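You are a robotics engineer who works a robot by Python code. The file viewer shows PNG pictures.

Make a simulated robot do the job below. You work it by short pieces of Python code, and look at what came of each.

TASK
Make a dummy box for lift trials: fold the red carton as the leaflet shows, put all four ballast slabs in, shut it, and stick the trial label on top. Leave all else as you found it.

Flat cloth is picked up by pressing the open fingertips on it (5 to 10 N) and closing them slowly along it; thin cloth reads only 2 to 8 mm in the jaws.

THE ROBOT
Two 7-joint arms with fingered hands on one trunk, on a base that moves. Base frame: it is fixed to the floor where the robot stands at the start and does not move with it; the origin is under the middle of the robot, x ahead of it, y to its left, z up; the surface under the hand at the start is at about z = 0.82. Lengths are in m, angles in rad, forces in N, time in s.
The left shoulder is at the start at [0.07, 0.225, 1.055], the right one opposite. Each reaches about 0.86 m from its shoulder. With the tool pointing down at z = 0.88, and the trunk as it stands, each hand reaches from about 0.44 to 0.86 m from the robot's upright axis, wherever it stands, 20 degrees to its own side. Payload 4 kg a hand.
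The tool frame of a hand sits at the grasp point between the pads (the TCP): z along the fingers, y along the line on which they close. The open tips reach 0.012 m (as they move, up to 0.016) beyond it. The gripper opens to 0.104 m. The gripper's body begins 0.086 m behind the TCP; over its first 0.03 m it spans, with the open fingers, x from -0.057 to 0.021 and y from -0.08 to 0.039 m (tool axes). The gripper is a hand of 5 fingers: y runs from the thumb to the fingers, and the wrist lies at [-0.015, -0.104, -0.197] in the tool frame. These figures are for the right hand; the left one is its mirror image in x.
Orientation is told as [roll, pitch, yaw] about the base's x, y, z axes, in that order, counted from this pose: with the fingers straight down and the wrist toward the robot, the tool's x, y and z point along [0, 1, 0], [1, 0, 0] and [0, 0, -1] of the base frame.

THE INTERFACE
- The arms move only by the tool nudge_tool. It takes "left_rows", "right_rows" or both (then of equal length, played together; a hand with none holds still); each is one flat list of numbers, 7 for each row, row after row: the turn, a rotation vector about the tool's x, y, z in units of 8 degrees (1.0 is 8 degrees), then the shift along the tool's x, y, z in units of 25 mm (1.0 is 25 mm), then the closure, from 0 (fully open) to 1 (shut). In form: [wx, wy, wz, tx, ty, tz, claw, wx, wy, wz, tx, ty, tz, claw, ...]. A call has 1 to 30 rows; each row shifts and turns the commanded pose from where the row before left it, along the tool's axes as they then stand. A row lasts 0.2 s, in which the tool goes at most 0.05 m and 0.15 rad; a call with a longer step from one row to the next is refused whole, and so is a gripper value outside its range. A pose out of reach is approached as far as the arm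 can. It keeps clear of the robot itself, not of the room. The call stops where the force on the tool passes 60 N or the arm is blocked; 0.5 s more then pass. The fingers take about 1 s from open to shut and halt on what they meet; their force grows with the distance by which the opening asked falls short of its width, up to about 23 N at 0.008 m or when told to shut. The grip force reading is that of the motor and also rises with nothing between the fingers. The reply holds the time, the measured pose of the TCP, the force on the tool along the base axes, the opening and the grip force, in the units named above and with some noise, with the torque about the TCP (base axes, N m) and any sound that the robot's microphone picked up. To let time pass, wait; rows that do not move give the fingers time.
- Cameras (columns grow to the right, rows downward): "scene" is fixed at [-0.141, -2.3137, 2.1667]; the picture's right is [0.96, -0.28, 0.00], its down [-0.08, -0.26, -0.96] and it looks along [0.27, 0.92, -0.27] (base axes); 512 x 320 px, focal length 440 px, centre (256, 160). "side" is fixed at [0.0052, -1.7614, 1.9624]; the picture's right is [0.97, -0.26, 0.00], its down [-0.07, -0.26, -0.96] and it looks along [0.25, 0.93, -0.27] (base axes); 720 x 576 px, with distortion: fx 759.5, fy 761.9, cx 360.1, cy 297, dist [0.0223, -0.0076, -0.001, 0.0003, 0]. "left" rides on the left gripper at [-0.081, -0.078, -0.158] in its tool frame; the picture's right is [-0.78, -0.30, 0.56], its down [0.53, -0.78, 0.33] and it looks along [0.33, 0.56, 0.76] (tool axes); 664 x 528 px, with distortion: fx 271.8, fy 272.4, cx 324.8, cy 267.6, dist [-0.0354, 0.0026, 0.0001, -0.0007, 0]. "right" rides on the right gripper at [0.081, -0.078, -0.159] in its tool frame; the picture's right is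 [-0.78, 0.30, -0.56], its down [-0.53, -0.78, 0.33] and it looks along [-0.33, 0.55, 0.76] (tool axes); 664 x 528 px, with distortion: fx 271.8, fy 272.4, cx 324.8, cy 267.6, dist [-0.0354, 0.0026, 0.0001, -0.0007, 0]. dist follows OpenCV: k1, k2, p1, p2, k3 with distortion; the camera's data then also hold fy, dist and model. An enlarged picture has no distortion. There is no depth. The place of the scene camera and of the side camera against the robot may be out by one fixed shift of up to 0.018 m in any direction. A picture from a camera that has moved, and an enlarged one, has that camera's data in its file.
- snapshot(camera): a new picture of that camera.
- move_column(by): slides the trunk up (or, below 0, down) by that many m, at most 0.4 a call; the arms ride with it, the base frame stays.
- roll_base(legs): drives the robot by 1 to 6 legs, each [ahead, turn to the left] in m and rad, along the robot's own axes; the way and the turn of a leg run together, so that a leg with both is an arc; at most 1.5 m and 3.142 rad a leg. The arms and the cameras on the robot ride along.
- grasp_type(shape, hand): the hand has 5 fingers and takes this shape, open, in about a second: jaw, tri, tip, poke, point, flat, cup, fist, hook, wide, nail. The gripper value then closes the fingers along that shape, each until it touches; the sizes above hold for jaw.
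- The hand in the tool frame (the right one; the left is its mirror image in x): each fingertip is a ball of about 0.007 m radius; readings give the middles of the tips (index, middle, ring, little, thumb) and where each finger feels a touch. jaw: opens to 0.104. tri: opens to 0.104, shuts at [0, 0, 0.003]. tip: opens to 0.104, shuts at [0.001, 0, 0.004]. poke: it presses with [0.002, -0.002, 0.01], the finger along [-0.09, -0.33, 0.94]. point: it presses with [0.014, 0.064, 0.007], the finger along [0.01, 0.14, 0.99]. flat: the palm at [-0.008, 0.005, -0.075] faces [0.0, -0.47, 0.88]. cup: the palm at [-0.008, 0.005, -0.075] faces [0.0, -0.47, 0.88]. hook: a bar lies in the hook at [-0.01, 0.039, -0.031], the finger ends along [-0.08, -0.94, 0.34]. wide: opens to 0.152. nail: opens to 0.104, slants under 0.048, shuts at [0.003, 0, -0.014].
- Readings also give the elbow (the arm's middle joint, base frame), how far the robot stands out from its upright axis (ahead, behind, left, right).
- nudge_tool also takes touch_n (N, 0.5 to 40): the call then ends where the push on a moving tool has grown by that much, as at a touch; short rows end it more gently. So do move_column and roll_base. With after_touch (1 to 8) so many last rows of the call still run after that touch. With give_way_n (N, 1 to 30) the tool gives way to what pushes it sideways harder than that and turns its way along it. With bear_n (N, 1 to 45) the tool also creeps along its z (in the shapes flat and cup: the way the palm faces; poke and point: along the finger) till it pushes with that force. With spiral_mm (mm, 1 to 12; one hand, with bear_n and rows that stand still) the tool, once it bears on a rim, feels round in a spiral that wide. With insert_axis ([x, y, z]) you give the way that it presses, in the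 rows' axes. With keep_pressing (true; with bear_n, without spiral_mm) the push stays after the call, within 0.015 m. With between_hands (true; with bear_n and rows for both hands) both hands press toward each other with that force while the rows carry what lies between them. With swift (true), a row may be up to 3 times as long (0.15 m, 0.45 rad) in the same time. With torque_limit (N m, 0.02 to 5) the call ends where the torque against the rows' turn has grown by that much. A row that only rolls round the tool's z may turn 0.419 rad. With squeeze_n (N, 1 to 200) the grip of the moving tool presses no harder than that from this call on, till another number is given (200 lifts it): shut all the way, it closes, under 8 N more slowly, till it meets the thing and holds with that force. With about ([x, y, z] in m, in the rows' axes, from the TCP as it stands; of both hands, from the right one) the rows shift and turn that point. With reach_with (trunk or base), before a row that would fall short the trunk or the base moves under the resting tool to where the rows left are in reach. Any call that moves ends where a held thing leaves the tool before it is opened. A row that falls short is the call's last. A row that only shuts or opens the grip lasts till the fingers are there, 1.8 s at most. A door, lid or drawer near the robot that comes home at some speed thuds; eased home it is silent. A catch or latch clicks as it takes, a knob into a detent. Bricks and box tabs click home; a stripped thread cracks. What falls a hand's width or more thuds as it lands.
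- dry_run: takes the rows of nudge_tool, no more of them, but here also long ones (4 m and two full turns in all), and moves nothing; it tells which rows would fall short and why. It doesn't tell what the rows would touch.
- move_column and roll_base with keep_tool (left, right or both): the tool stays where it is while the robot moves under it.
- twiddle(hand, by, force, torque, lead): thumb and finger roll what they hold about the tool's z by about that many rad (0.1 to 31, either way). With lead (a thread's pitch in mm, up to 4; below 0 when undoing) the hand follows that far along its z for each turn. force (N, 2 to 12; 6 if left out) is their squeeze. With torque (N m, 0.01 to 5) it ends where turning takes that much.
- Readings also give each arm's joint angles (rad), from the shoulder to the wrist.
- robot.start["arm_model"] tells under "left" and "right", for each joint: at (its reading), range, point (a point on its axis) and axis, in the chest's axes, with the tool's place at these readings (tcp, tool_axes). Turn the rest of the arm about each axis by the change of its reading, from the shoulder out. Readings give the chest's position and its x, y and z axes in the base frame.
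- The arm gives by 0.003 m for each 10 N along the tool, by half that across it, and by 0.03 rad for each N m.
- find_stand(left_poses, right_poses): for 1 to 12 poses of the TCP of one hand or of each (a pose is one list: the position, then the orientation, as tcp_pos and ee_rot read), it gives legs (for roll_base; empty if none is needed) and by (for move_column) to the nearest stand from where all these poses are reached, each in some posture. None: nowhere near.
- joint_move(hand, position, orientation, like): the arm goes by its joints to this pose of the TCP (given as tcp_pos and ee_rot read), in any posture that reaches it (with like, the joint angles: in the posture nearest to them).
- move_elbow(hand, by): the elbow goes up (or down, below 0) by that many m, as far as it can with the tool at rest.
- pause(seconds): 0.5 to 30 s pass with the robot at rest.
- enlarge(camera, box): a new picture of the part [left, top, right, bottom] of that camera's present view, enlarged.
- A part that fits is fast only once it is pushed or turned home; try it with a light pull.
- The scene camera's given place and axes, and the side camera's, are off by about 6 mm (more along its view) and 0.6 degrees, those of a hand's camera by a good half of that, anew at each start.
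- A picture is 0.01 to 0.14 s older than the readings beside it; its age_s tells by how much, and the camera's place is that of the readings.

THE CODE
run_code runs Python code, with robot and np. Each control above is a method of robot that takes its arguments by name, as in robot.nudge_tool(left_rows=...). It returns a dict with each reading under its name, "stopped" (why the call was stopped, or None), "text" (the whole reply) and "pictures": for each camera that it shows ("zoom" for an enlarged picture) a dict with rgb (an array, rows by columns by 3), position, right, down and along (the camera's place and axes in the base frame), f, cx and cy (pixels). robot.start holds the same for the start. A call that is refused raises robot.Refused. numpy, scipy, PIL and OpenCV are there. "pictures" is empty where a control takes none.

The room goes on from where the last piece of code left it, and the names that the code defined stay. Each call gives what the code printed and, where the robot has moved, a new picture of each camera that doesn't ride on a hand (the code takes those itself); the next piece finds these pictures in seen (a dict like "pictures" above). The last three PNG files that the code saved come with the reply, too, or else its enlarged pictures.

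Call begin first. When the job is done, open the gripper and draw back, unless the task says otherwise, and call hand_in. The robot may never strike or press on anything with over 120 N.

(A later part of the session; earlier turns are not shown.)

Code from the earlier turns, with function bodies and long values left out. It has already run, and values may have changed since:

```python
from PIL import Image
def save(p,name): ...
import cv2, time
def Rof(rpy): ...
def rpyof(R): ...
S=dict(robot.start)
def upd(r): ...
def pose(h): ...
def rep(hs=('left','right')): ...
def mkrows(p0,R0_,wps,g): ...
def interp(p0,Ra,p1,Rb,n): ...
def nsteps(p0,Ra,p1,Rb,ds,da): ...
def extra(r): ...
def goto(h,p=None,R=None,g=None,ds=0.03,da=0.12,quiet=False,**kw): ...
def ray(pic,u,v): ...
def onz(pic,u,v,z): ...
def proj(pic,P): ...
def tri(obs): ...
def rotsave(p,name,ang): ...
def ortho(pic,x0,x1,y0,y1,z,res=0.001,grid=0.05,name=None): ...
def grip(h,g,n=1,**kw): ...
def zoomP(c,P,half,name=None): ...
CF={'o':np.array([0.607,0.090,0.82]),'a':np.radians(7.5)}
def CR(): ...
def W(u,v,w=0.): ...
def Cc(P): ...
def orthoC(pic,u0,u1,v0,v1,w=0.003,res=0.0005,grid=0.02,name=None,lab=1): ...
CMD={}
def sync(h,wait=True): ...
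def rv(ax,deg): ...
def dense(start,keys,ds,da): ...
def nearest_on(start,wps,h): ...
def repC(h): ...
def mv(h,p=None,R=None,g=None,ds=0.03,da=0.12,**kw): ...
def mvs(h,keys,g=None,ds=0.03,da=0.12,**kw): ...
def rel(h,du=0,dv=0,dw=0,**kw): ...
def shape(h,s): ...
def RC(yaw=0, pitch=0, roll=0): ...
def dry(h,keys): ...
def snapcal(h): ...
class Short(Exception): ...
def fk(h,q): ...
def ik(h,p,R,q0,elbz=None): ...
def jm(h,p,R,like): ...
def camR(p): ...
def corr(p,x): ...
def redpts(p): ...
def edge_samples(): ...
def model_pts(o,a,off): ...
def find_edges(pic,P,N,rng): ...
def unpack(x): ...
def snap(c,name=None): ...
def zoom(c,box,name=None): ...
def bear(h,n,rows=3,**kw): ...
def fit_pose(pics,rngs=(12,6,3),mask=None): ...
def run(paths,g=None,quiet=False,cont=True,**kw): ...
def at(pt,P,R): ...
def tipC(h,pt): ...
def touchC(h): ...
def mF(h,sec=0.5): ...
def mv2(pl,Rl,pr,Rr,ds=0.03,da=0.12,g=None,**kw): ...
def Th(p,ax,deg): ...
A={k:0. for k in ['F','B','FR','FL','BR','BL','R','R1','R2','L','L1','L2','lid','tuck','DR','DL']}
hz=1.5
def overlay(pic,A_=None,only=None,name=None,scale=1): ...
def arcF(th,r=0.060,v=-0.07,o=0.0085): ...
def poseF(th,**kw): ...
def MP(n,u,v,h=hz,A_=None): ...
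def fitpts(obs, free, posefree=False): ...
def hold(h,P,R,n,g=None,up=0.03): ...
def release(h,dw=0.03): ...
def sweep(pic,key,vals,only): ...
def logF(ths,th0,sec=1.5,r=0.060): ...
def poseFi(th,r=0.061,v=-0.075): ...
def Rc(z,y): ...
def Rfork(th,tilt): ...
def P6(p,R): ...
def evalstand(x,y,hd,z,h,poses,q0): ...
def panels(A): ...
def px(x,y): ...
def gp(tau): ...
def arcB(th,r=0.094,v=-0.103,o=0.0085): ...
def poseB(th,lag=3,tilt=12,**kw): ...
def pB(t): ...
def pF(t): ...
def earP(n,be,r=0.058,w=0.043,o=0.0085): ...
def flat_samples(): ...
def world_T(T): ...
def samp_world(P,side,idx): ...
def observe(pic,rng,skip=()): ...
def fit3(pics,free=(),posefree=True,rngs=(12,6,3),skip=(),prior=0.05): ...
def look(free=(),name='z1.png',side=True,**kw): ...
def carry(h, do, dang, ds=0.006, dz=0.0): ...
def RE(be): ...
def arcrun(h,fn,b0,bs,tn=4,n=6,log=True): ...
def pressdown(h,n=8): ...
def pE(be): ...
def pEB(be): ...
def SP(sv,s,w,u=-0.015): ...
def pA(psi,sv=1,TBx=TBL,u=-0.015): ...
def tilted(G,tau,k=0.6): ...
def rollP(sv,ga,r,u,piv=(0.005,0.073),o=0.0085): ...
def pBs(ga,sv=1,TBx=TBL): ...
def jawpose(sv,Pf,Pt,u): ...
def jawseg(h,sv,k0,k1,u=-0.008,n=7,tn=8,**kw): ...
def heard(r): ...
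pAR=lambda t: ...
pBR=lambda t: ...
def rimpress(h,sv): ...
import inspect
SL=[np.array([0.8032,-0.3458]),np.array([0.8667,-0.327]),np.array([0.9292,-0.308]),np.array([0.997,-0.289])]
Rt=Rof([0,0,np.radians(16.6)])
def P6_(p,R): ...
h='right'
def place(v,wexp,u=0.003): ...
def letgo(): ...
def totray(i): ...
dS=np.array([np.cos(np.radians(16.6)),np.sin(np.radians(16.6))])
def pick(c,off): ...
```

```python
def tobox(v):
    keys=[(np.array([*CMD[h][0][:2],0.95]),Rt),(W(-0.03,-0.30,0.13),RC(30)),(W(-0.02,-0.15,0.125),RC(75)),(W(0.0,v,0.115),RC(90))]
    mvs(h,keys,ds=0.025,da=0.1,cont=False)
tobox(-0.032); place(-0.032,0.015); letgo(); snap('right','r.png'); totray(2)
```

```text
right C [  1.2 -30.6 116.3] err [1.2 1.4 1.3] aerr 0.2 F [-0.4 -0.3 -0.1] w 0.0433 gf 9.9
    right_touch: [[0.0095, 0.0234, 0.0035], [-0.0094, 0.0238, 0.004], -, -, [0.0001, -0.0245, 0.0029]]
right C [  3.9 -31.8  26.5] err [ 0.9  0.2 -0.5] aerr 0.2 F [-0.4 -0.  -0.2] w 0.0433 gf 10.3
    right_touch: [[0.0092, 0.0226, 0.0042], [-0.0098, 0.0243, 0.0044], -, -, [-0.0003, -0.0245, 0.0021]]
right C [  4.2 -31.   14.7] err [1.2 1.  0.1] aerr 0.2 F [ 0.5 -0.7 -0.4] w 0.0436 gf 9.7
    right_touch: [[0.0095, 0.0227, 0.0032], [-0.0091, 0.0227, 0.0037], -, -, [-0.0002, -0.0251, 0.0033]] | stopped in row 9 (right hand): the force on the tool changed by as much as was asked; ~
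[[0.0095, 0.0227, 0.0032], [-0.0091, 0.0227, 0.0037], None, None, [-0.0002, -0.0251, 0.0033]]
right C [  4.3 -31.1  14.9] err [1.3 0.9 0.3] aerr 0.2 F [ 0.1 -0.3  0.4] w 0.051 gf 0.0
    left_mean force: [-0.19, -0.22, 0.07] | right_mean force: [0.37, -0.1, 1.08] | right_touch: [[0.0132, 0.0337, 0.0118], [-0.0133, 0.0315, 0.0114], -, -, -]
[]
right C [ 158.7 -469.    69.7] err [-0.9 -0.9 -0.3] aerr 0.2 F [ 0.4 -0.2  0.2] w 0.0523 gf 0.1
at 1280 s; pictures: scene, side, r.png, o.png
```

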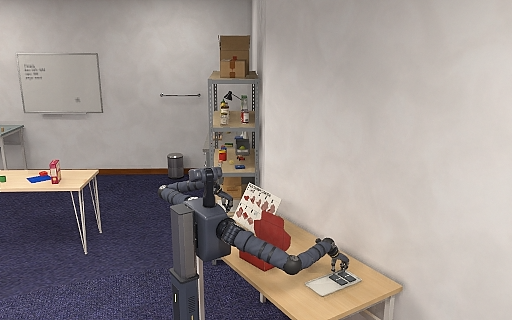

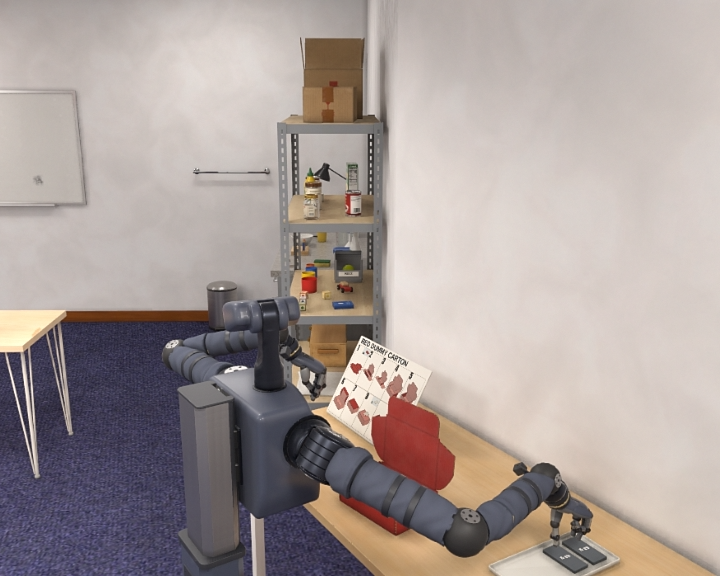

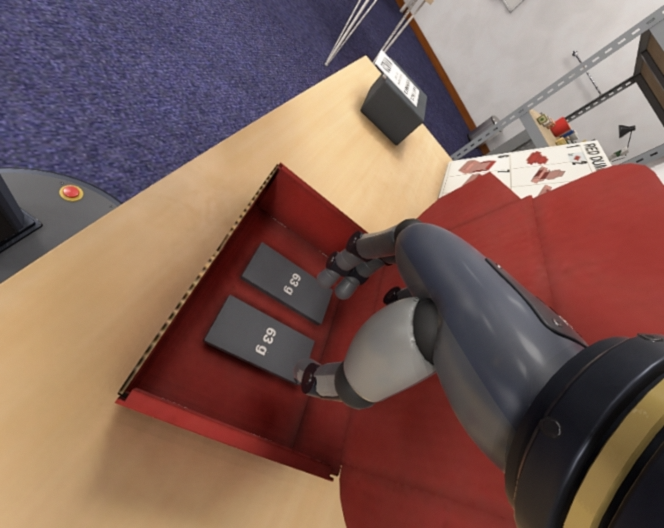

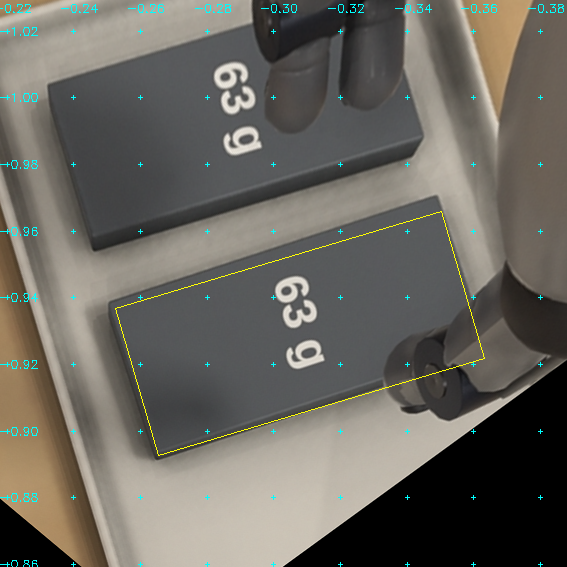

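```python
SL[2]=np.array([0.931,-0.3068])
if pick(SL[2],-0.002):
    tobox(0.038); place(0.038,0.025); 
    zoom('right',[200,220,420,440],'z1.png')
```

```text
right C [ 158.6 -467.4   15.7] err [-1.2  0.1 -0. ] aerr 0.1 F [-0.9 -0.   0.3] w 0.0523 gf 0.1
    stopped in row 11 (right hand): the force on the tool changed by as much as was asked; ~
[ 0.928  -0.3078  0.8357]
right C [ 159.1 -467.4   15.2] err [-1.7  0.3 -0.8] aerr 0.2 F [ 0.5 -0.4  1. ] w 0.0459 gf 9.4
right C [ 161.1 -466.2   46.5] err [0.3 1.4 0.5] aerr 0.2 F [ 0.2 -0.1  0.1] w 0.0427 gf 9.6
    right_touch: [[0.0088, 0.0228, 0.0043], [-0.0085, 0.0236, 0.0045], -, -, [0.0005, -0.0245, 0.0032]]
[-0.15  0.06 -0.55] 0.0427
right C [  1.3  39.1 113.9] err [ 1.3  1.1 -1.1] aerr 0.2 F [ 0.7  0.7 -1.5] w 0.0411 gf 9.6
    right_touch: [[0.0086, 0.0235, 0.004], [-0.0088, 0.024, 0.0038], -, -, [0.0005, -0.025, 0.004]]
right C [ 2.2 38.6 38.2] err [-0.8  0.6  1.2] aerr 0.1 F [ 0.7  0.5 -0.4] w 0.0416 gf 10.0
    right_touch: [[0.0092, 0.0243, 0.0045], [-0.0086, 0.0238, 0.0049], -, -, [-0.0002, -0.0238, 0.0034]]
right C [ 2.2 38.4 23.1] err [-0.8  0.4 -0.1] aerr 0.1 F [ 0.3 -0.5  0.3] w 0.0408 gf 10.0
    right_touch: [[0.0099, 0.0244, 0.0045], [-0.0087, 0.0238, 0.004], -, -, [0.0007, -0.0232, 0.0034]] | stopped in row 9 (right hand): the force on the tool changed by as much as was asked; ~
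[[0.0099, 0.0244, 0.0045], [-0.0087, 0.0238, 0.004], None, None, [0.0007, -0.0232, 0.0034]]
at 1300 s; pictures: scene, side, z1.png
```

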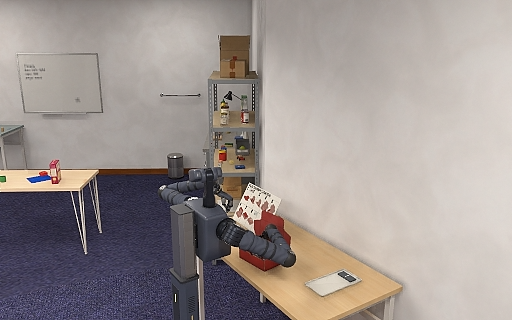

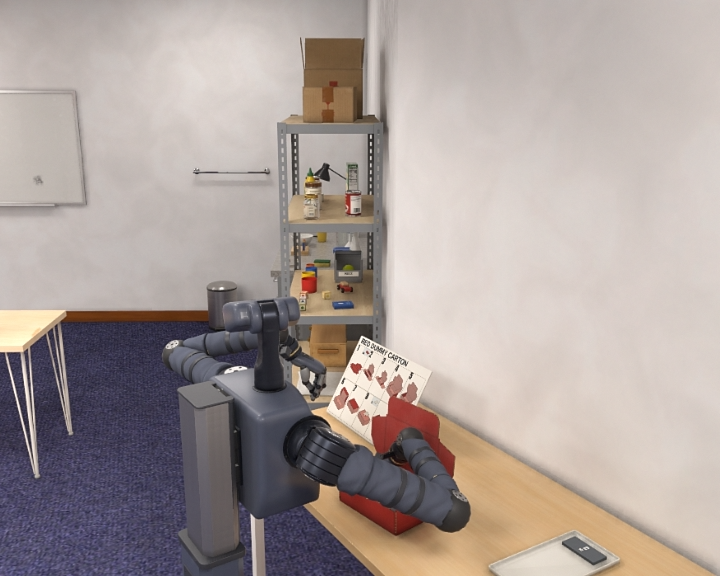

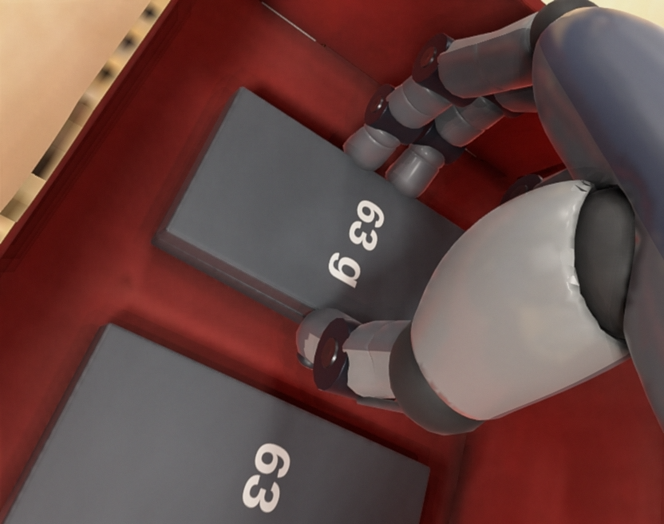

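```python
letgo(); snap('right','r.png')
dry(h,[(W(-0.02,-0.15,0.125),RC(75)),(W(-0.03,-0.30,0.13),RC(30)),(np.array([*SL[3],0.93]),Rt),(np.array([*SL[3],0.83]),Rt)])
totray(3); print(S['right_joint angles'])
```

```text
right C [ 2.3 38.4 22.8] err [-0.7  0.4 -0.4] aerr 0.2 F [ 0.4 -0.1 -0.3] w 0.0532 gf 0.1
    left_mean force: [0.09, -0.01, 0.01] | right_mean force: [0.11, -0.01, 0.26]
[]
every row is in reach
right fingertips at the last pose, as now bent (base frame): [[1.025, -0.271, 0.828], [1.031, -0.288, 0.828], [0.996, -0.315, 0.888], [0.999, -0.326, 0.894], [0.962, -0.298, 0.828]]
right C [ 228.1 -480.3   73. ] err [-0.8  0.3  3. ] aerr 0.2 F [-0.4 -0.5  0.7] w 0.0532 gf 0.1
[1.112, 0.813, -0.99, 1.026, 1.086, -0.965, 0.173]
at 1309 s; pictures: scene, side, r.png, o.png
```

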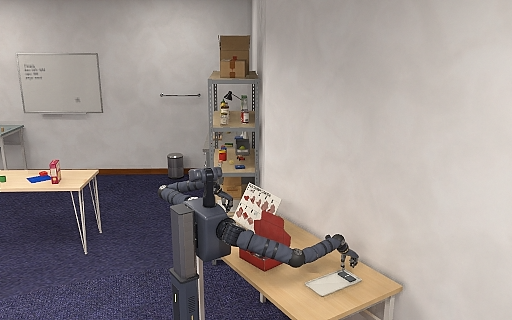

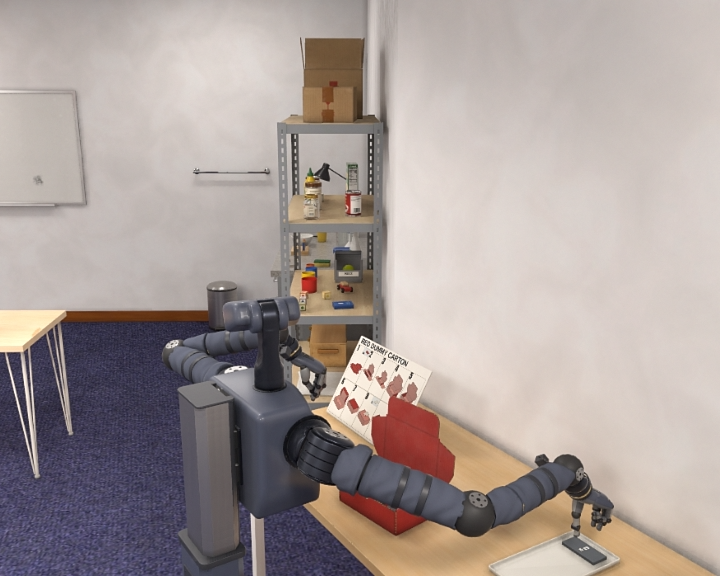

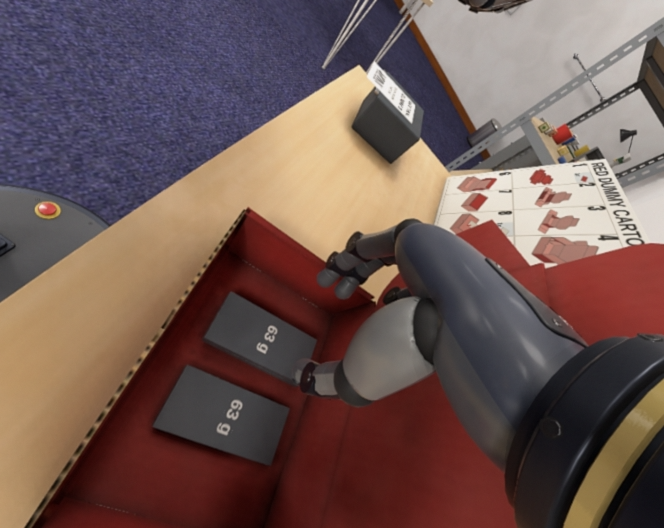

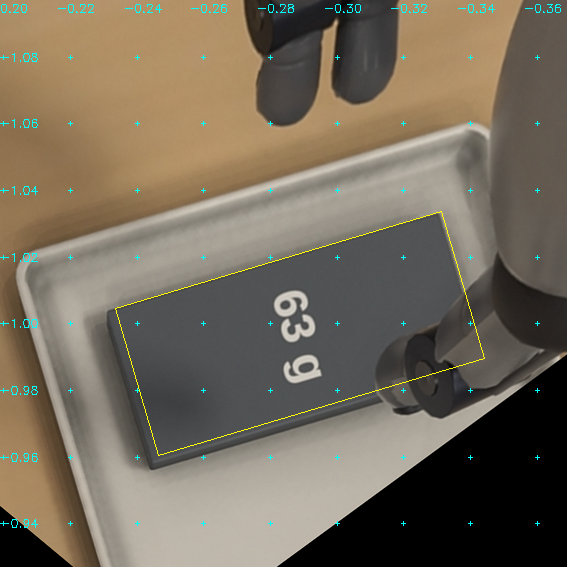

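```python
SL[3]=np.array([0.9955,-0.2882])
if pick(SL[3],0.0):
    tobox(-0.031); place(-0.031,0.025); 
    zoom('right',[200,220,420,440],'z1.png')
```

```text
right C [ 227.3 -477.9   15.4] err [-0.6  1.3  0. ] aerr 0.2 F [ 1.1 -0.2  0.5] w 0.0525 gf 0.0
    stopped in row 13 (right hand): the force on the tool changed by as much as was asked; ~
[ 0.9944 -0.2873  0.8354]
right C [ 226.4 -477.9   15.7] err [-1.5  1.3  0. ] aerr 0.2 F [0.3 0.7 0. ] w 0.0439 gf 9.9
right C [ 227.1 -477.6   45.8] err [-0.8  1.6  0.1] aerr 0.2 F [-0.1 -0.6 -0.8] w 0.0437 gf 9.7
    right_touch: [[0.0088, 0.024, 0.0037], [-0.0093, 0.024, 0.0043], -, -, [-0.0005, -0.0244, 0.0029]]
[-0.05 -0.13 -0.65] 0.0437
right C [  0.3 -28.4 115.8] err [0.3 2.6 0.8] aerr 0.2 F [0.  0.  0.3] w 0.0437 gf 9.9
    right_touch: [[0.0081, 0.0236, 0.0038], [-0.0089, 0.0246, 0.0038], -, -, [0.0002, -0.0243, 0.0035]]
right C [  2.8 -29.6  38. ] err [-0.2  1.4  1. ] aerr 0.1 F [-0.   0.2 -1.9] w 0.0413 gf 9.9
    right_touch: [[0.0095, 0.0243, 0.0046], [-0.0086, 0.0239, 0.0044], -, -, [-0.0004, -0.0236, 0.0032]]
right C [  3.  -30.6  24.4] err [ 0.   0.4 -0.1] aerr 0.1 F [ 0.  -0.4  0.8] w 0.0433 gf 10.0
    right_touch: [[0.0091, 0.023, 0.0033], [-0.0091, 0.0238, 0.0046], -, -, [-0.0001, -0.0236, 0.003]] | stopped in row 9 (right hand): the force on the tool changed by as much as was asked; ~
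[[0.0091, 0.023, 0.0033], [-0.0091, 0.0238, 0.0046], None, None, [-0.0001, -0.0236, 0.003]]
at 1329 s; pictures: scene, side, z1.png
```

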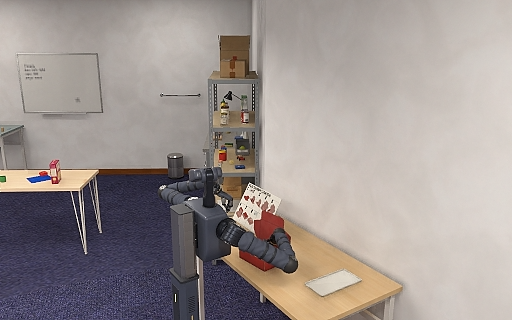

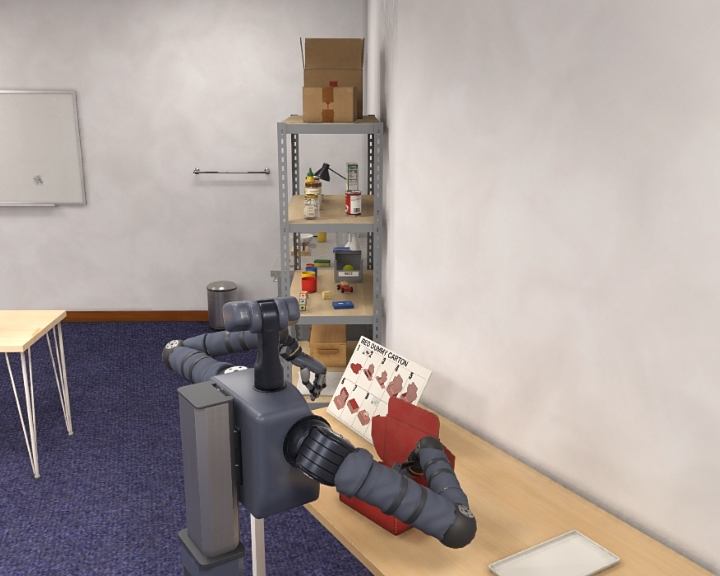

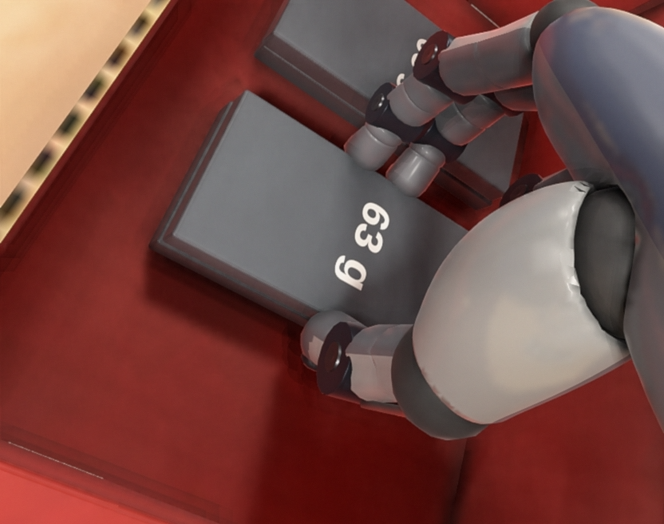

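```python
letgo()
mv(h,W(-0.03,-0.12,0.16),RC(80),quiet=True)
pics=look(('lid','B'),'z1.png'); print(CF,A)
# leaflet view with the left camera
mv('left',np.array([0.46,0.33,1.10]),Rof([0,0,np.radians(10)])); upd(robot.pause(seconds=0.5))
p=snap('left','l.png'); 
```

```text
right C [  3.1 -30.5  24.2] err [ 0.1  0.5 -0.3] aerr 0.1 F [-0.4  1.  -0.2] w 0.0519 gf 0.0
    left_mean force: [0.03, 0.1, 0.01] | right_mean force: [-0.05, -0.05, 0.12]
[]
fit3 [108, 95, 81] med 0.58 {'lid': '2.5(1.1)', 'B': '84.4(0.9)'} pose [ 2.7 -1.7  1.8] hd 27.6 [0.5848 0.0435]
{'o': array([0.5848, 0.0435, 0.82  ]), 'a': np.float64(0.4813773661010788)} {'F': 88, 'B': 84.4460686528229, 'FR': 90, 'FL': 90, 'BR': 90, 'BL': 90, 'R': 89, 'R1': 90, 'R2': 90, 'L': 89, 'L1': 90, 'L2': 90, 'lid': 2.5055893149060533, 'tuck': 0.0, 'DR': -0.8410413831934569, 'DL': 0.0, 'tilt': 0, 'lift': 0, 'roll': 0}
left C [ 22.4 313.2 278.9] err [ 0.4  1.5 -1.1] aerr 0.7 F [ 0.4  0.7 -0.7] w 0.0 gf 23.4
at 1335 s; pictures: scene, side, z1.png, l.png
```

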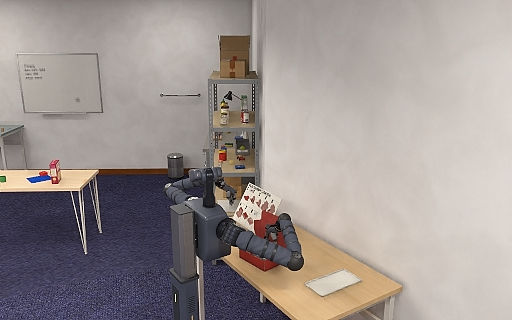

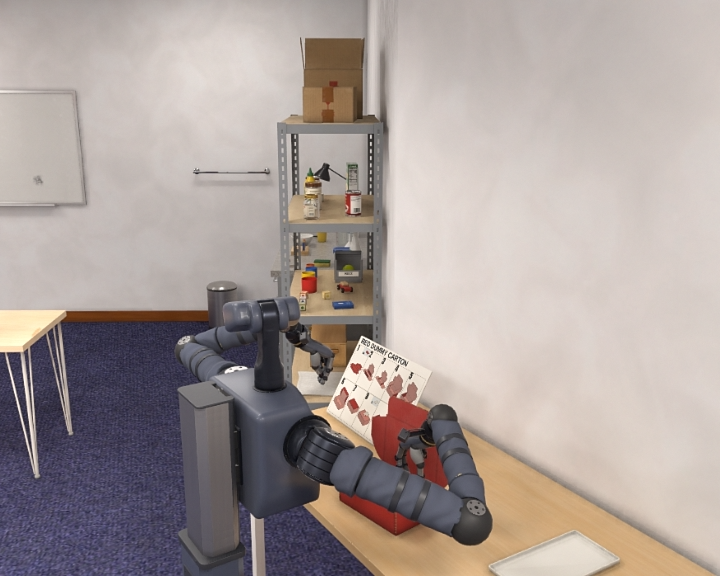

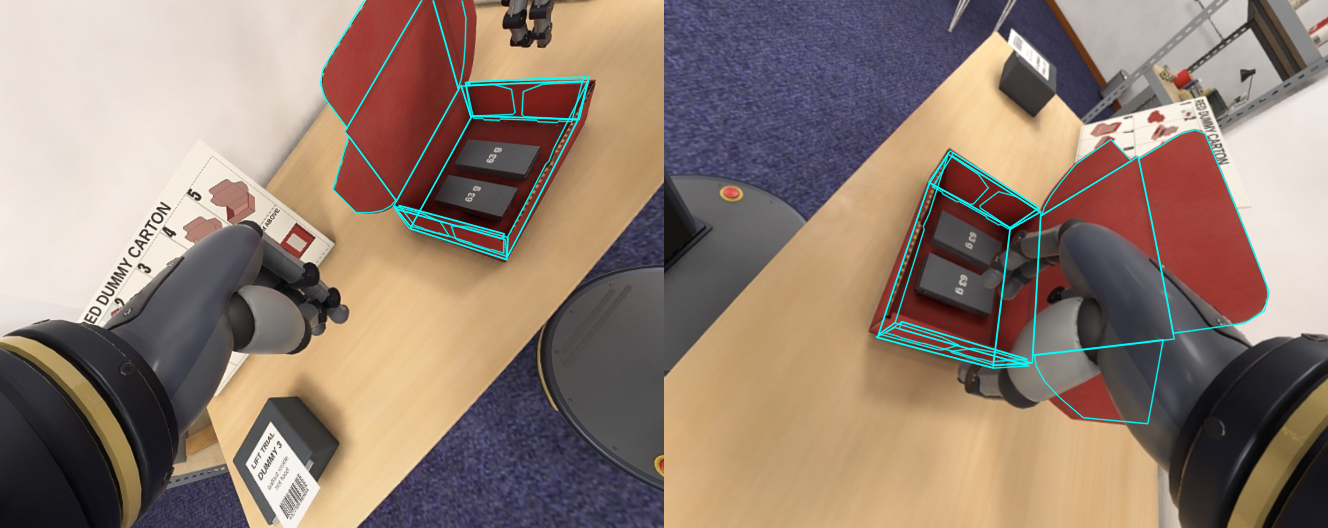

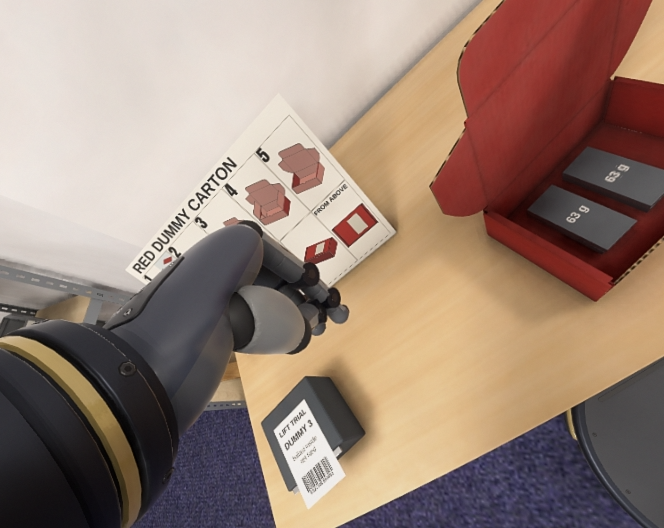

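```python
CF['o']=np.array([0.5816,0.0438,0.82]); CF['a']=np.radians(25.8); A['B']=87.5; A['lid']=-0.7
mvs('right',[(W(-0.06,-0.22,0.2),RC(50)),(np.array([0.58,-0.38,1.05]),RC(10))])
shape('right','jaw'); grip('right',0.7,squeeze_n=23)
r=upd(robot.roll_base(legs=[[-0.06,0],[0,0.592],[-0.09,0],[0,-0.46]])); print(extra(r)); print(S['robot x, y, heading'], Cc(np.array([*S['robot x, y, heading'][:2],0.82])))
r=upd(robot.move_column(by=0.05)); print(S['chest position'])
sync('left'); sync('right')
mv2(W(-0.12,0.17,0.2),RC(-30),W(-0.12,-0.17,0.2),RC(30),g={'left':0.7,'right':0.7})
pics=look((),'z1.png'); print(S['left_joint angles'],S['right_joint angles'])
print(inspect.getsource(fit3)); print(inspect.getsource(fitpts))
```

```text
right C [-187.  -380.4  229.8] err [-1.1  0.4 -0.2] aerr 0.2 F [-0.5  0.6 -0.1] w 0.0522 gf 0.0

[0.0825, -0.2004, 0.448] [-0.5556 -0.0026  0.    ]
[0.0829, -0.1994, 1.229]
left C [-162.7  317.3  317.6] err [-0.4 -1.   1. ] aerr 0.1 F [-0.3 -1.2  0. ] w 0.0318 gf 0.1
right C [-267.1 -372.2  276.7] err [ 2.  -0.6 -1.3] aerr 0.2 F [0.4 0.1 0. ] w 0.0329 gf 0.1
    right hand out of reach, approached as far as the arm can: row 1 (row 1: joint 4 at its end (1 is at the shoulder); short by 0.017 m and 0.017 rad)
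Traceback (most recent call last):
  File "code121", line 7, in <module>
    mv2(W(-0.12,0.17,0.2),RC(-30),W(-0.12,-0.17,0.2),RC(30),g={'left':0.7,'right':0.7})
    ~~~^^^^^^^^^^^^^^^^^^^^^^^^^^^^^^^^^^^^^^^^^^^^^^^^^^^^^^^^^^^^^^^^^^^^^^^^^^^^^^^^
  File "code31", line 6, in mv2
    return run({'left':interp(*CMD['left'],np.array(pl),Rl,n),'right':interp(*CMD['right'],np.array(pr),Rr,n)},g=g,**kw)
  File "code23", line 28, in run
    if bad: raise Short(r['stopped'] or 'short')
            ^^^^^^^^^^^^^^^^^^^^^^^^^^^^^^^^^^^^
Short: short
at 1349 s; pictures: scene, side
```

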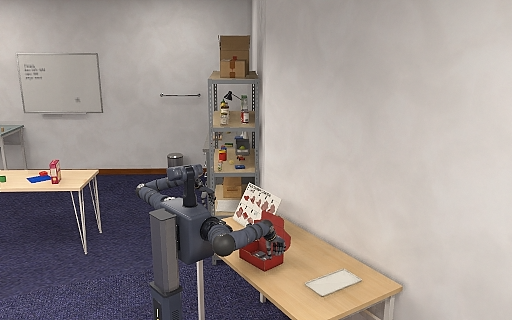

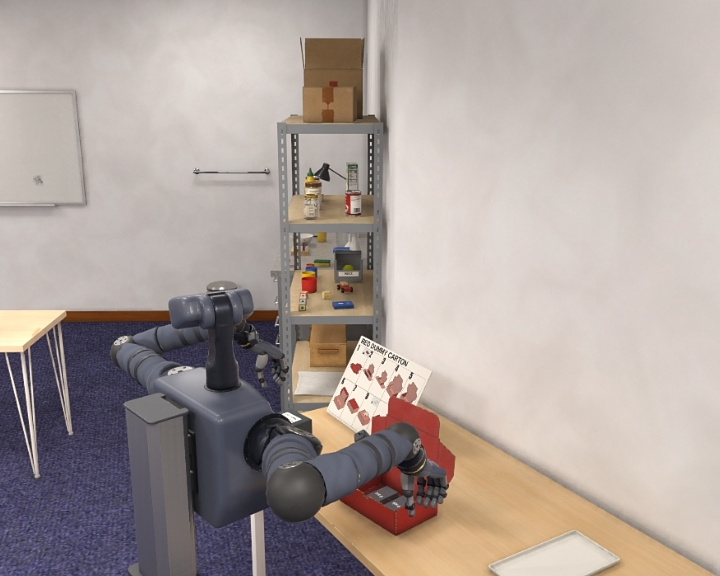

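```python
sync('left'); sync('right')
mv2(W(-0.07,0.27,0.22),RC(-25),W(-0.12,-0.33,0.22),RC(25),g={'left':0.7,'right':0.7})
mv2(W(-0.06,0.19,0.17),RC(-30),W(-0.06,-0.19,0.17),RC(30))
pics=look((),'z1.png'); print(S['left_joint angles'],S['right_joint angles'])
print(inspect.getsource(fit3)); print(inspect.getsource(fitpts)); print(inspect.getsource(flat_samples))
```

```text
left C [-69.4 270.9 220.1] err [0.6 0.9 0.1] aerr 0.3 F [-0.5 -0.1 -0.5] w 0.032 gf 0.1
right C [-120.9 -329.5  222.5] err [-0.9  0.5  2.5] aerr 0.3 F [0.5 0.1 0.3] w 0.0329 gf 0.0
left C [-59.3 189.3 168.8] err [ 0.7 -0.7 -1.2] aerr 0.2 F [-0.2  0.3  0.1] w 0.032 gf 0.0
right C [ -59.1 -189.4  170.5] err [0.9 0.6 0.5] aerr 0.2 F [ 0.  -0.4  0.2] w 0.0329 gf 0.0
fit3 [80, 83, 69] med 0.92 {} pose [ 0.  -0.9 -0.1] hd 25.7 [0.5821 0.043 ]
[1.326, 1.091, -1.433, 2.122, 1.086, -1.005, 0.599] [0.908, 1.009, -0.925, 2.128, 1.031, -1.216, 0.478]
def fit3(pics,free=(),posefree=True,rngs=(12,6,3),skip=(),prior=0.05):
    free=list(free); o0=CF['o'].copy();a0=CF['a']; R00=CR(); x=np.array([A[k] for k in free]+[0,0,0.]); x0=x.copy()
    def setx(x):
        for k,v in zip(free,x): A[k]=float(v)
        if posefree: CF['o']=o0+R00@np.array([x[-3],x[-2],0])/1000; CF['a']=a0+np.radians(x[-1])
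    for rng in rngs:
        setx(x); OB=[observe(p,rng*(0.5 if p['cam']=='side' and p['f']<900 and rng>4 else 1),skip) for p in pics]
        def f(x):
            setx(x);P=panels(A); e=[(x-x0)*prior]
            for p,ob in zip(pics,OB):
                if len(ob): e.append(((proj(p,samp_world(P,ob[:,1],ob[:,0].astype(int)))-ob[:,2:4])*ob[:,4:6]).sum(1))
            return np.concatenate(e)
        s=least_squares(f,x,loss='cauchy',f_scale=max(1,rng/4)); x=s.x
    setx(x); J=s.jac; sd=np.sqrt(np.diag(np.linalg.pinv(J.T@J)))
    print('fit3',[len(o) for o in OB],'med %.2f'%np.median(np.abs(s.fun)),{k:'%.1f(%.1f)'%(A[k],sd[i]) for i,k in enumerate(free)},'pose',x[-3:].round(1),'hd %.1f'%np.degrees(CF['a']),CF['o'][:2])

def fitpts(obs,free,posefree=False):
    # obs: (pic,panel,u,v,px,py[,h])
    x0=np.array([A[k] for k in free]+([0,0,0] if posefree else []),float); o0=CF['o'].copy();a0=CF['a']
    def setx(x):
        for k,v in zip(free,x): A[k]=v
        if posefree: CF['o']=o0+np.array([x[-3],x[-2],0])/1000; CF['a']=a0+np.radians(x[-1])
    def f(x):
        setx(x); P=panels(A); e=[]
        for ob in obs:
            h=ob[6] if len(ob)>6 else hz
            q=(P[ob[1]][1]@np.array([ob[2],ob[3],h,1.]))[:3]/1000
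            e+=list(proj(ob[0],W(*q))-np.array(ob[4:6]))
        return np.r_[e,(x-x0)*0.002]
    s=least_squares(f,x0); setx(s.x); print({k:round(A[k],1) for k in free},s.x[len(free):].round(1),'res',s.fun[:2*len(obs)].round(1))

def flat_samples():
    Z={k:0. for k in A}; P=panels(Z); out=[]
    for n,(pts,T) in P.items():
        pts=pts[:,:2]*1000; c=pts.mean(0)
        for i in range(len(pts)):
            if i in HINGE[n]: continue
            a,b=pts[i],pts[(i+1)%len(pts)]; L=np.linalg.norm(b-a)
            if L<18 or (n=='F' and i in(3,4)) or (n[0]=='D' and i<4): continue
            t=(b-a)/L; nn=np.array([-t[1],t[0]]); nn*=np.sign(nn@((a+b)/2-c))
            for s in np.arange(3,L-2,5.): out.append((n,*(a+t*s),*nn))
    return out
at 1354 s; pictures: scene, side, z1.png
```

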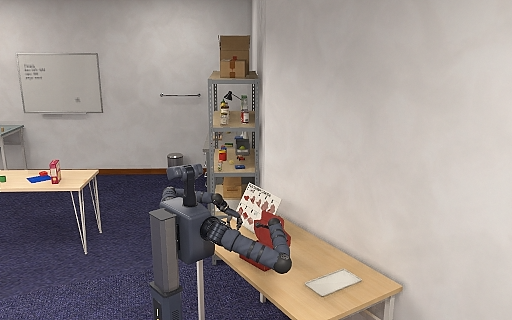

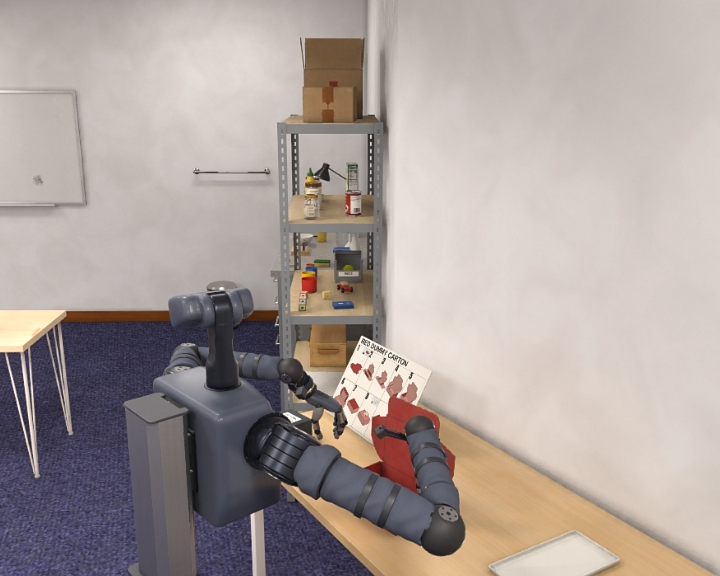

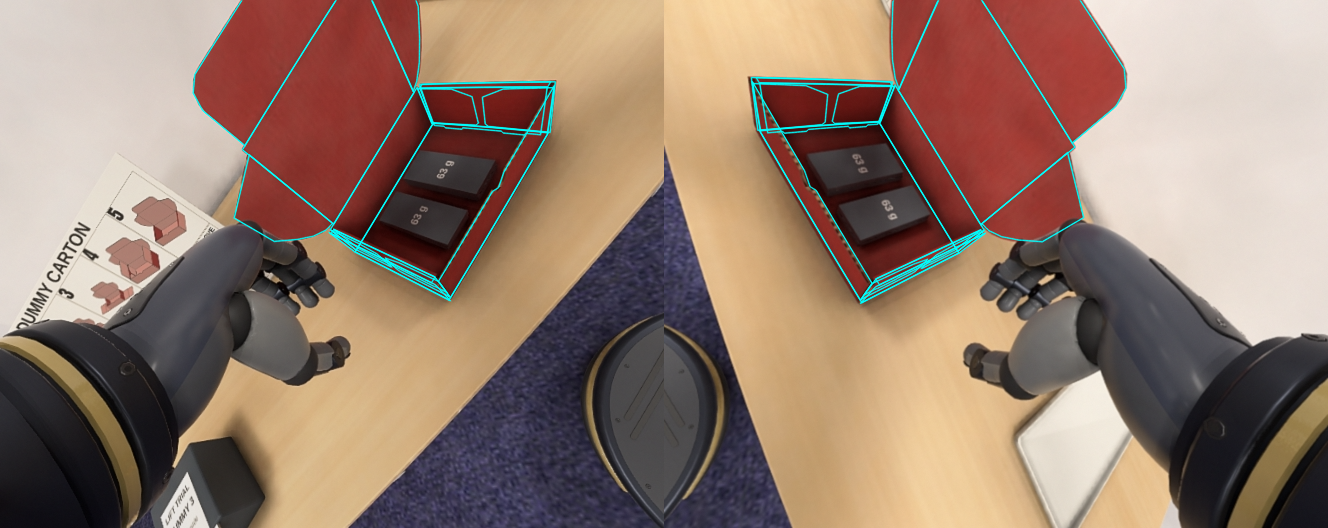

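```python
def rect(pic,panel,u0,u1,v0,v1,res=0.25,h=3.0,grid=10):
    us=np.arange(u1,u0,-res); vs=np.arange(v1,v0,-res); U,V=np.meshgrid(us,vs,indexing='ij')
    T=panels(A)[panel][1]; P=(np.stack([U,V,np.full_like(U,h),np.ones_like(U)],-1)@T.T)[...,:3]/1000@CR().T+CF['o']
    uv=proj(pic,P).astype(np.float32); im=cv2.remap(np.ascontiguousarray(pic['rgb']),uv[...,0],uv[...,1],cv2.INTER_CUBIC)
    for a in np.arange(np.ceil(u0/grid)*grid,u1,grid):
        r=int((u1-a)/res); cv2.putText(im,'%d'%a,(2,r+4),0,0.35,(0,255,255),1)
        for b in np.arange(np.ceil(v0/grid)*grid,v1,grid): cv2.drawMarker(im,(int((v1-b)/res),r),(0,255,255),0,3,1)
    for b in np.arange(np.ceil(v0/grid)*grid,v1,grid): cv2.putText(im,'%d'%b,(int((v1-b)/res)-12,10),0,0.35,(0,255,255),1)
    return im
zl=zoomP('left',W(*MP('DL',200,125)),85); zr=zoomP('right',W(*MP('DR',200,-125)),85)
Image.fromarray(np.hstack([rect(zl,'DL',130,305,85,175),rect(zr,'DR',130,305,-175,-85)])).save('o.png')
a=zoomP('left',W(0.075,-0.105,0.07),40); b=zoomP('right',W(0.075,0.105,0.07),40)
Image.fromarray(np.hstack([a['rgb'],b['rgb']])).save('z1.png')
```

```text
at 1354 s; pictures: o.png, z1.png
```

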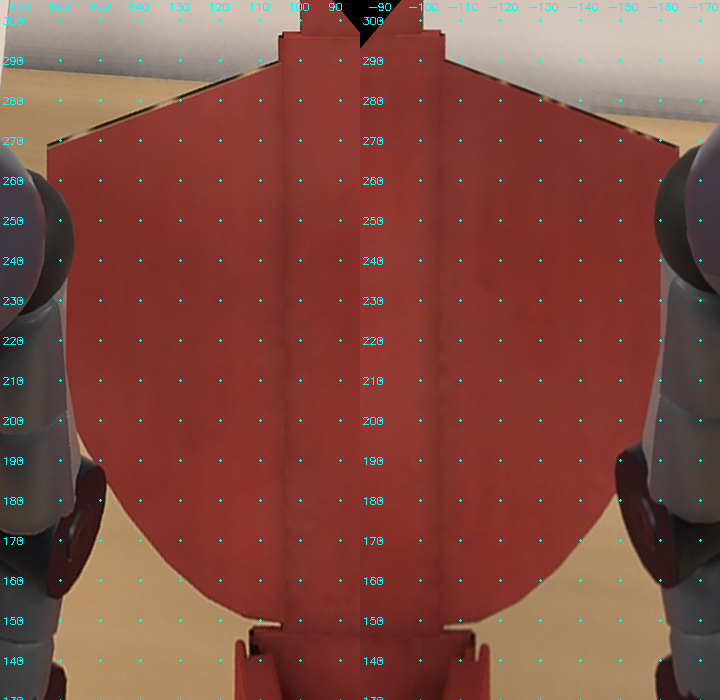

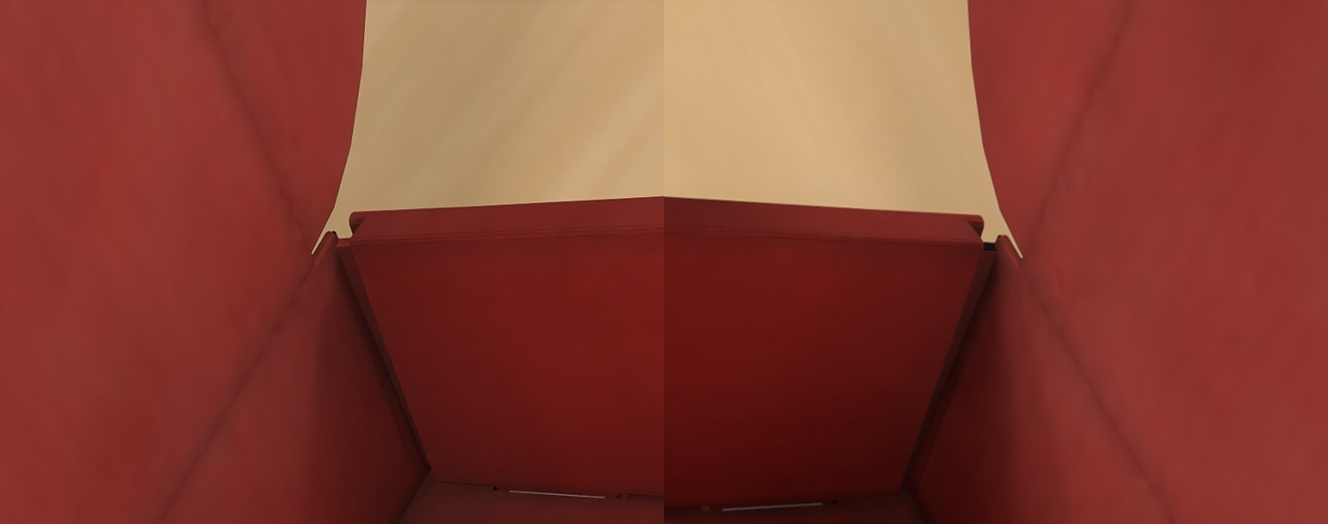

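```python
def flappose(sv,th,d=28,uf=259,yo=4,lam=None):
    A_=dict(A); n='DL' if sv>0 else 'DR'; A_[n]=th
    if lam is not None: A_['lid']=lam
    T=panels(A_)[n][1]; P=(T@np.array([uf,sv*(104+d),hz,1]))[:3]/1000
    R=Rc(-T[:3,0],-T[:3,2])
    return W(*P),rv([0,0,1],-sv*yo)@R
print(Cc(flappose(-1,0)[0]),Cc(flappose(-1,90)[0]))
P0,R0f=flappose(-1,0)
dry('right',[(W(0.0,-0.22,0.19),RC(4)),(P0+CR()@[0,-0.06,0],R0f),(P0,R0f)]+[flappose(-1,t) for t in (30,60,100)])
mv('left',W(-0.078,0.037,0.12),RC(-5),g=0.7,quiet=True)
mv('left',W(-0.078,0.037,0.052),RC(-5),ds=0.006,touch_n=3)
grip('left',1.0,squeeze_n=23); repC('left'); print(S['left_touch'])
pressdown('left',8)
```

```text
[ 0.0858 -0.132   0.1838] [ 0.0579 -0.104   0.1853]
every row is in reach
right fingertips at the last pose, as now bent (base frame): [[0.691, -0.04, 1.002], [0.675, -0.046, 1.003], [0.66, -0.051, 1.007], [0.647, -0.058, 1.02], [0.67, 0.002, 1.003]]
left C [-75.1  36.9  52.3] err [ 2.9 -0.1  0.3] aerr 0.2 F [0.7 0.3 0.4] w 0.032 gf 0.0
left C [-75.6  36.9  52.1] err [ 2.4 -0.1  0.1] aerr 0.2 F [-0.6  0.4  0.6] w 0.0004 gf 22.2
[[-0.0057, -0.0019, 0.0039], [0.0102, -0.003, 0.003], [0.0269, -0.0044, 0.0003], None, [-0.0004, -0.005, 0.0019]]
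left C [-75.3  36.1  52.1] err [ 2.7 -0.9  2.4] aerr 0.6 F [2.2 1.3 8.1] w 0.0001 gf 22.9
    left_mean force: [1.0, 1.25, 6.07] | left_touch: [[-0.0058, -0.0015, 0.0037], [0.0088, -0.0025, 0.0034], [0.0284, -0.0055, 0.0004], -, [0.0009, -0.0041, 0.0019]] | right_mean force: [0.07, -0.15, 0.14] | left joints allow a turn about the tool's z of: [4.014, -1.745]
at 1363 s; pictures: scene, side
```

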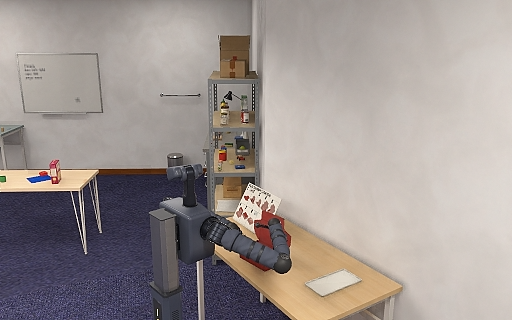

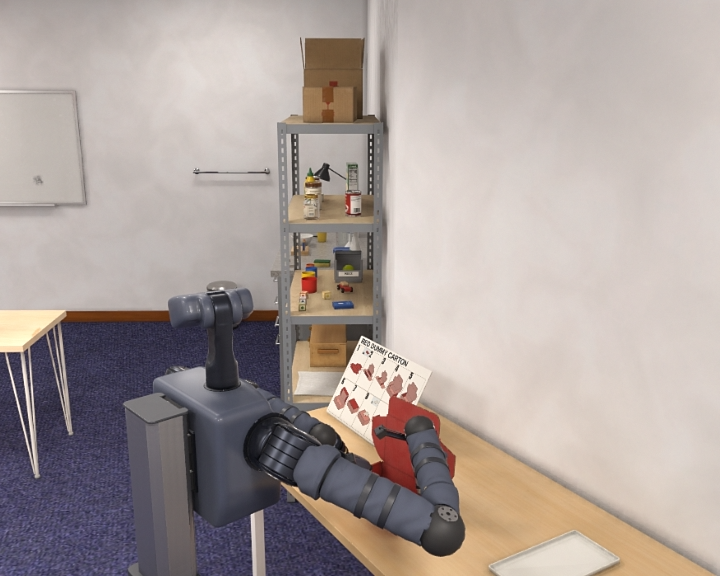

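```python
pics=look((),'z1.png')
def flapT(sv,th,**k):
    P,R=flappose(sv,th,**k); return P+R[:,1]*0.002,R
P0,R0f=flapT(-1,0)
mvs('right',[(W(0.0,-0.225,0.19),RC(4)),(P0+CR()@[0,-0.07,0],R0f)],g=0.6,quiet=True)
mv('right',P0,R0f,ds=0.006,touch_n=2)
pics=look((),'z1.png'); print(S['right_touch'])
```

```text
fit3 [68, 67, 69] med 0.80 {} pose [ 2.4  2.1 -0.5] hd 25.2 [0.5833 0.0459]
right C [  86.4 -132.1  184.6] err [-1.4 -0.2  1. ] aerr 0.3 F [-0.6  0.3 -0.1] w 0.0407 gf 0.0
    left_touch: [[-0.0057, -0.0016, 0.0037], [0.0092, -0.0036, 0.0027], [0.0268, -0.0054, -0.0005], -, [-0.0002, -0.0048, 0.002]]
fit3 [69, 80, 104] med 0.86 {} pose [ 0.  -2.3  1. ] hd 26.1 [0.5843 0.0438]
[[0.0091, 0.023, 0.0033], [-0.0091, 0.0238, 0.0046], None, None, [-0.0001, -0.0236, 0.003]]
at 1369 s; pictures: scene, side, z1.png
```

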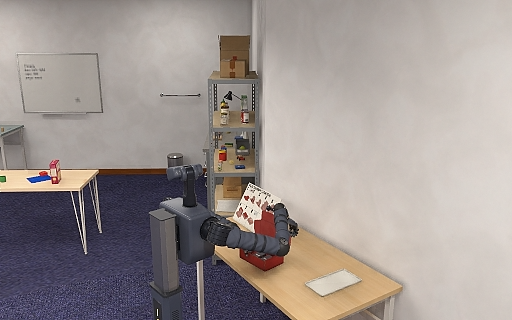

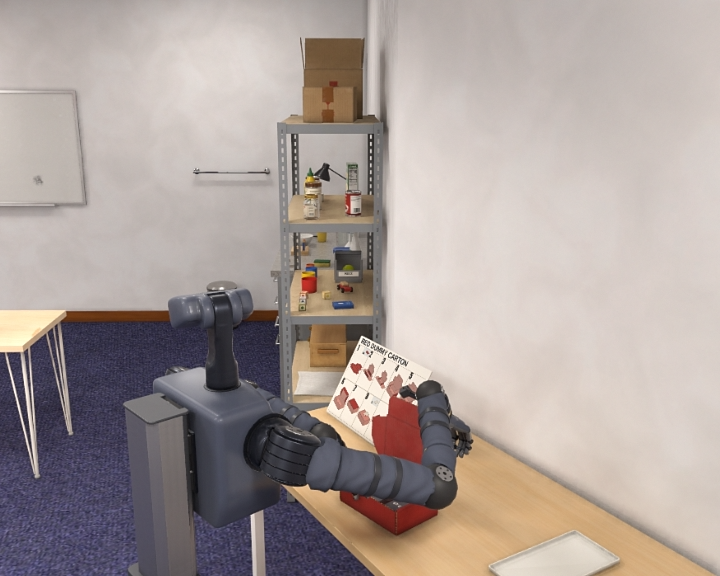

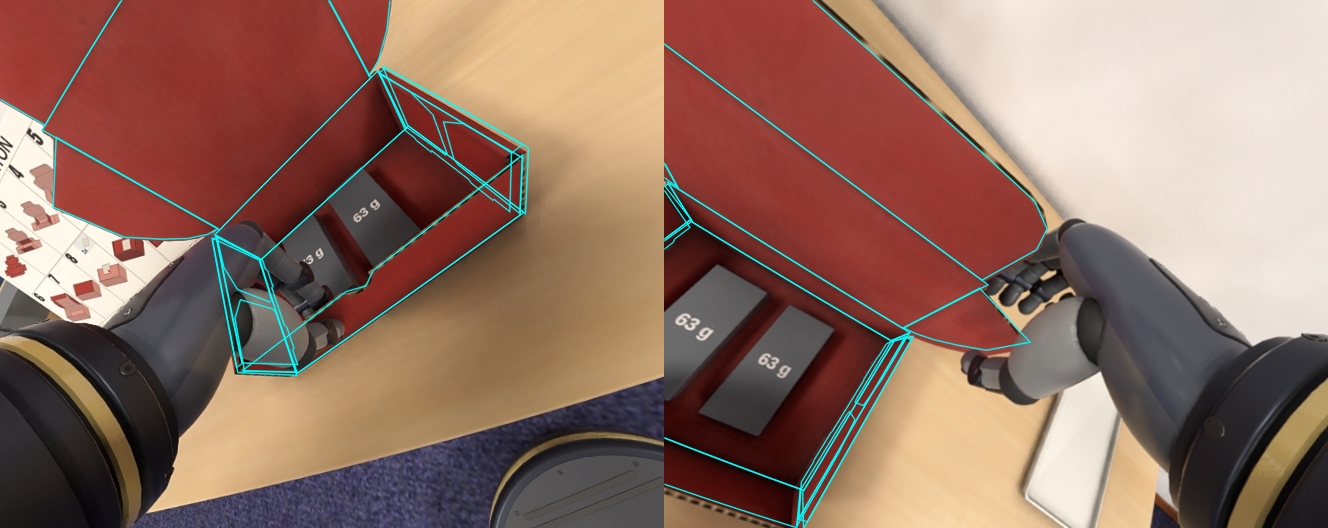

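```python
S['right_touch']=None
mv('right',*flapT(-1,0),quiet=True)
grip('right',1.0,squeeze_n=23); repC('right'); print(S['right_touch'])
def flapgo(hh,sv,t0,t1,tn=10):
    n=max(1,int(np.ceil(abs(t1-t0)/4)))
    r=run({hh:[flapT(sv,t) for t in np.linspace(t0,t1,n+1)[1:]]},touch_n=tn,cont=False,quiet=True)
    F=mF(hh); print(t1,r['stopped'],'F',F,'T',(np.array(S[hh+'_ft_torque'])@CR()).round(2),S[hh+'_width'],S[hh+'_touch'],heard(r)); return r
flapgo('right',-1,0,20); flapgo('right',-1,20,45)
pics=look(('DR','lid'),'z1.png',posefree=False,rngs=(60,30,12,6,3)) if False else None
A['DR']=42; pics=look(('DR',),'z1.png',posefree=False)
```

```text
right C [  87.9 -132.6  184.4] err [ 0.  -0.8  0.8] aerr 0.3 F [ 0.5 -0.3  0.6] w 0.0001 gf 22.7
[[0.0058, 0.0009, 0.0041], [-0.0099, -0.0005, 0.0042], [-0.0262, -0.003, 0.002], None, [0.0004, -0.0026, 0.0024]]
20 None F [-0.48  2.    1.51] T [-0.04  0.06  0.16] 0.0001 [[0.0058, 0.0008, 0.003], [-0.0108, -0.0006, 0.0045], [-0.0275, -0.0041, 0.0004], None, [-0.0014, -0.0028, 0.004]] []
45 None F [0.15 0.27 2.11] T [ 0.05 -0.    0.13] 0.0001 [[0.0048, -0.0001, 0.0029], [-0.0059, -0.0008, 0.0044], [-0.0271, -0.0041, -0.0001], None, [-0.0008, -0.0042, 0.0029]] []
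fit3 [70, 39, 135] med 0.99 {'DR': '13.4(0.9)'} pose [0. 0. 0.] hd 26.1 [0.5843 0.0438]
at 1377 s; pictures: scene, side, z1.png
```

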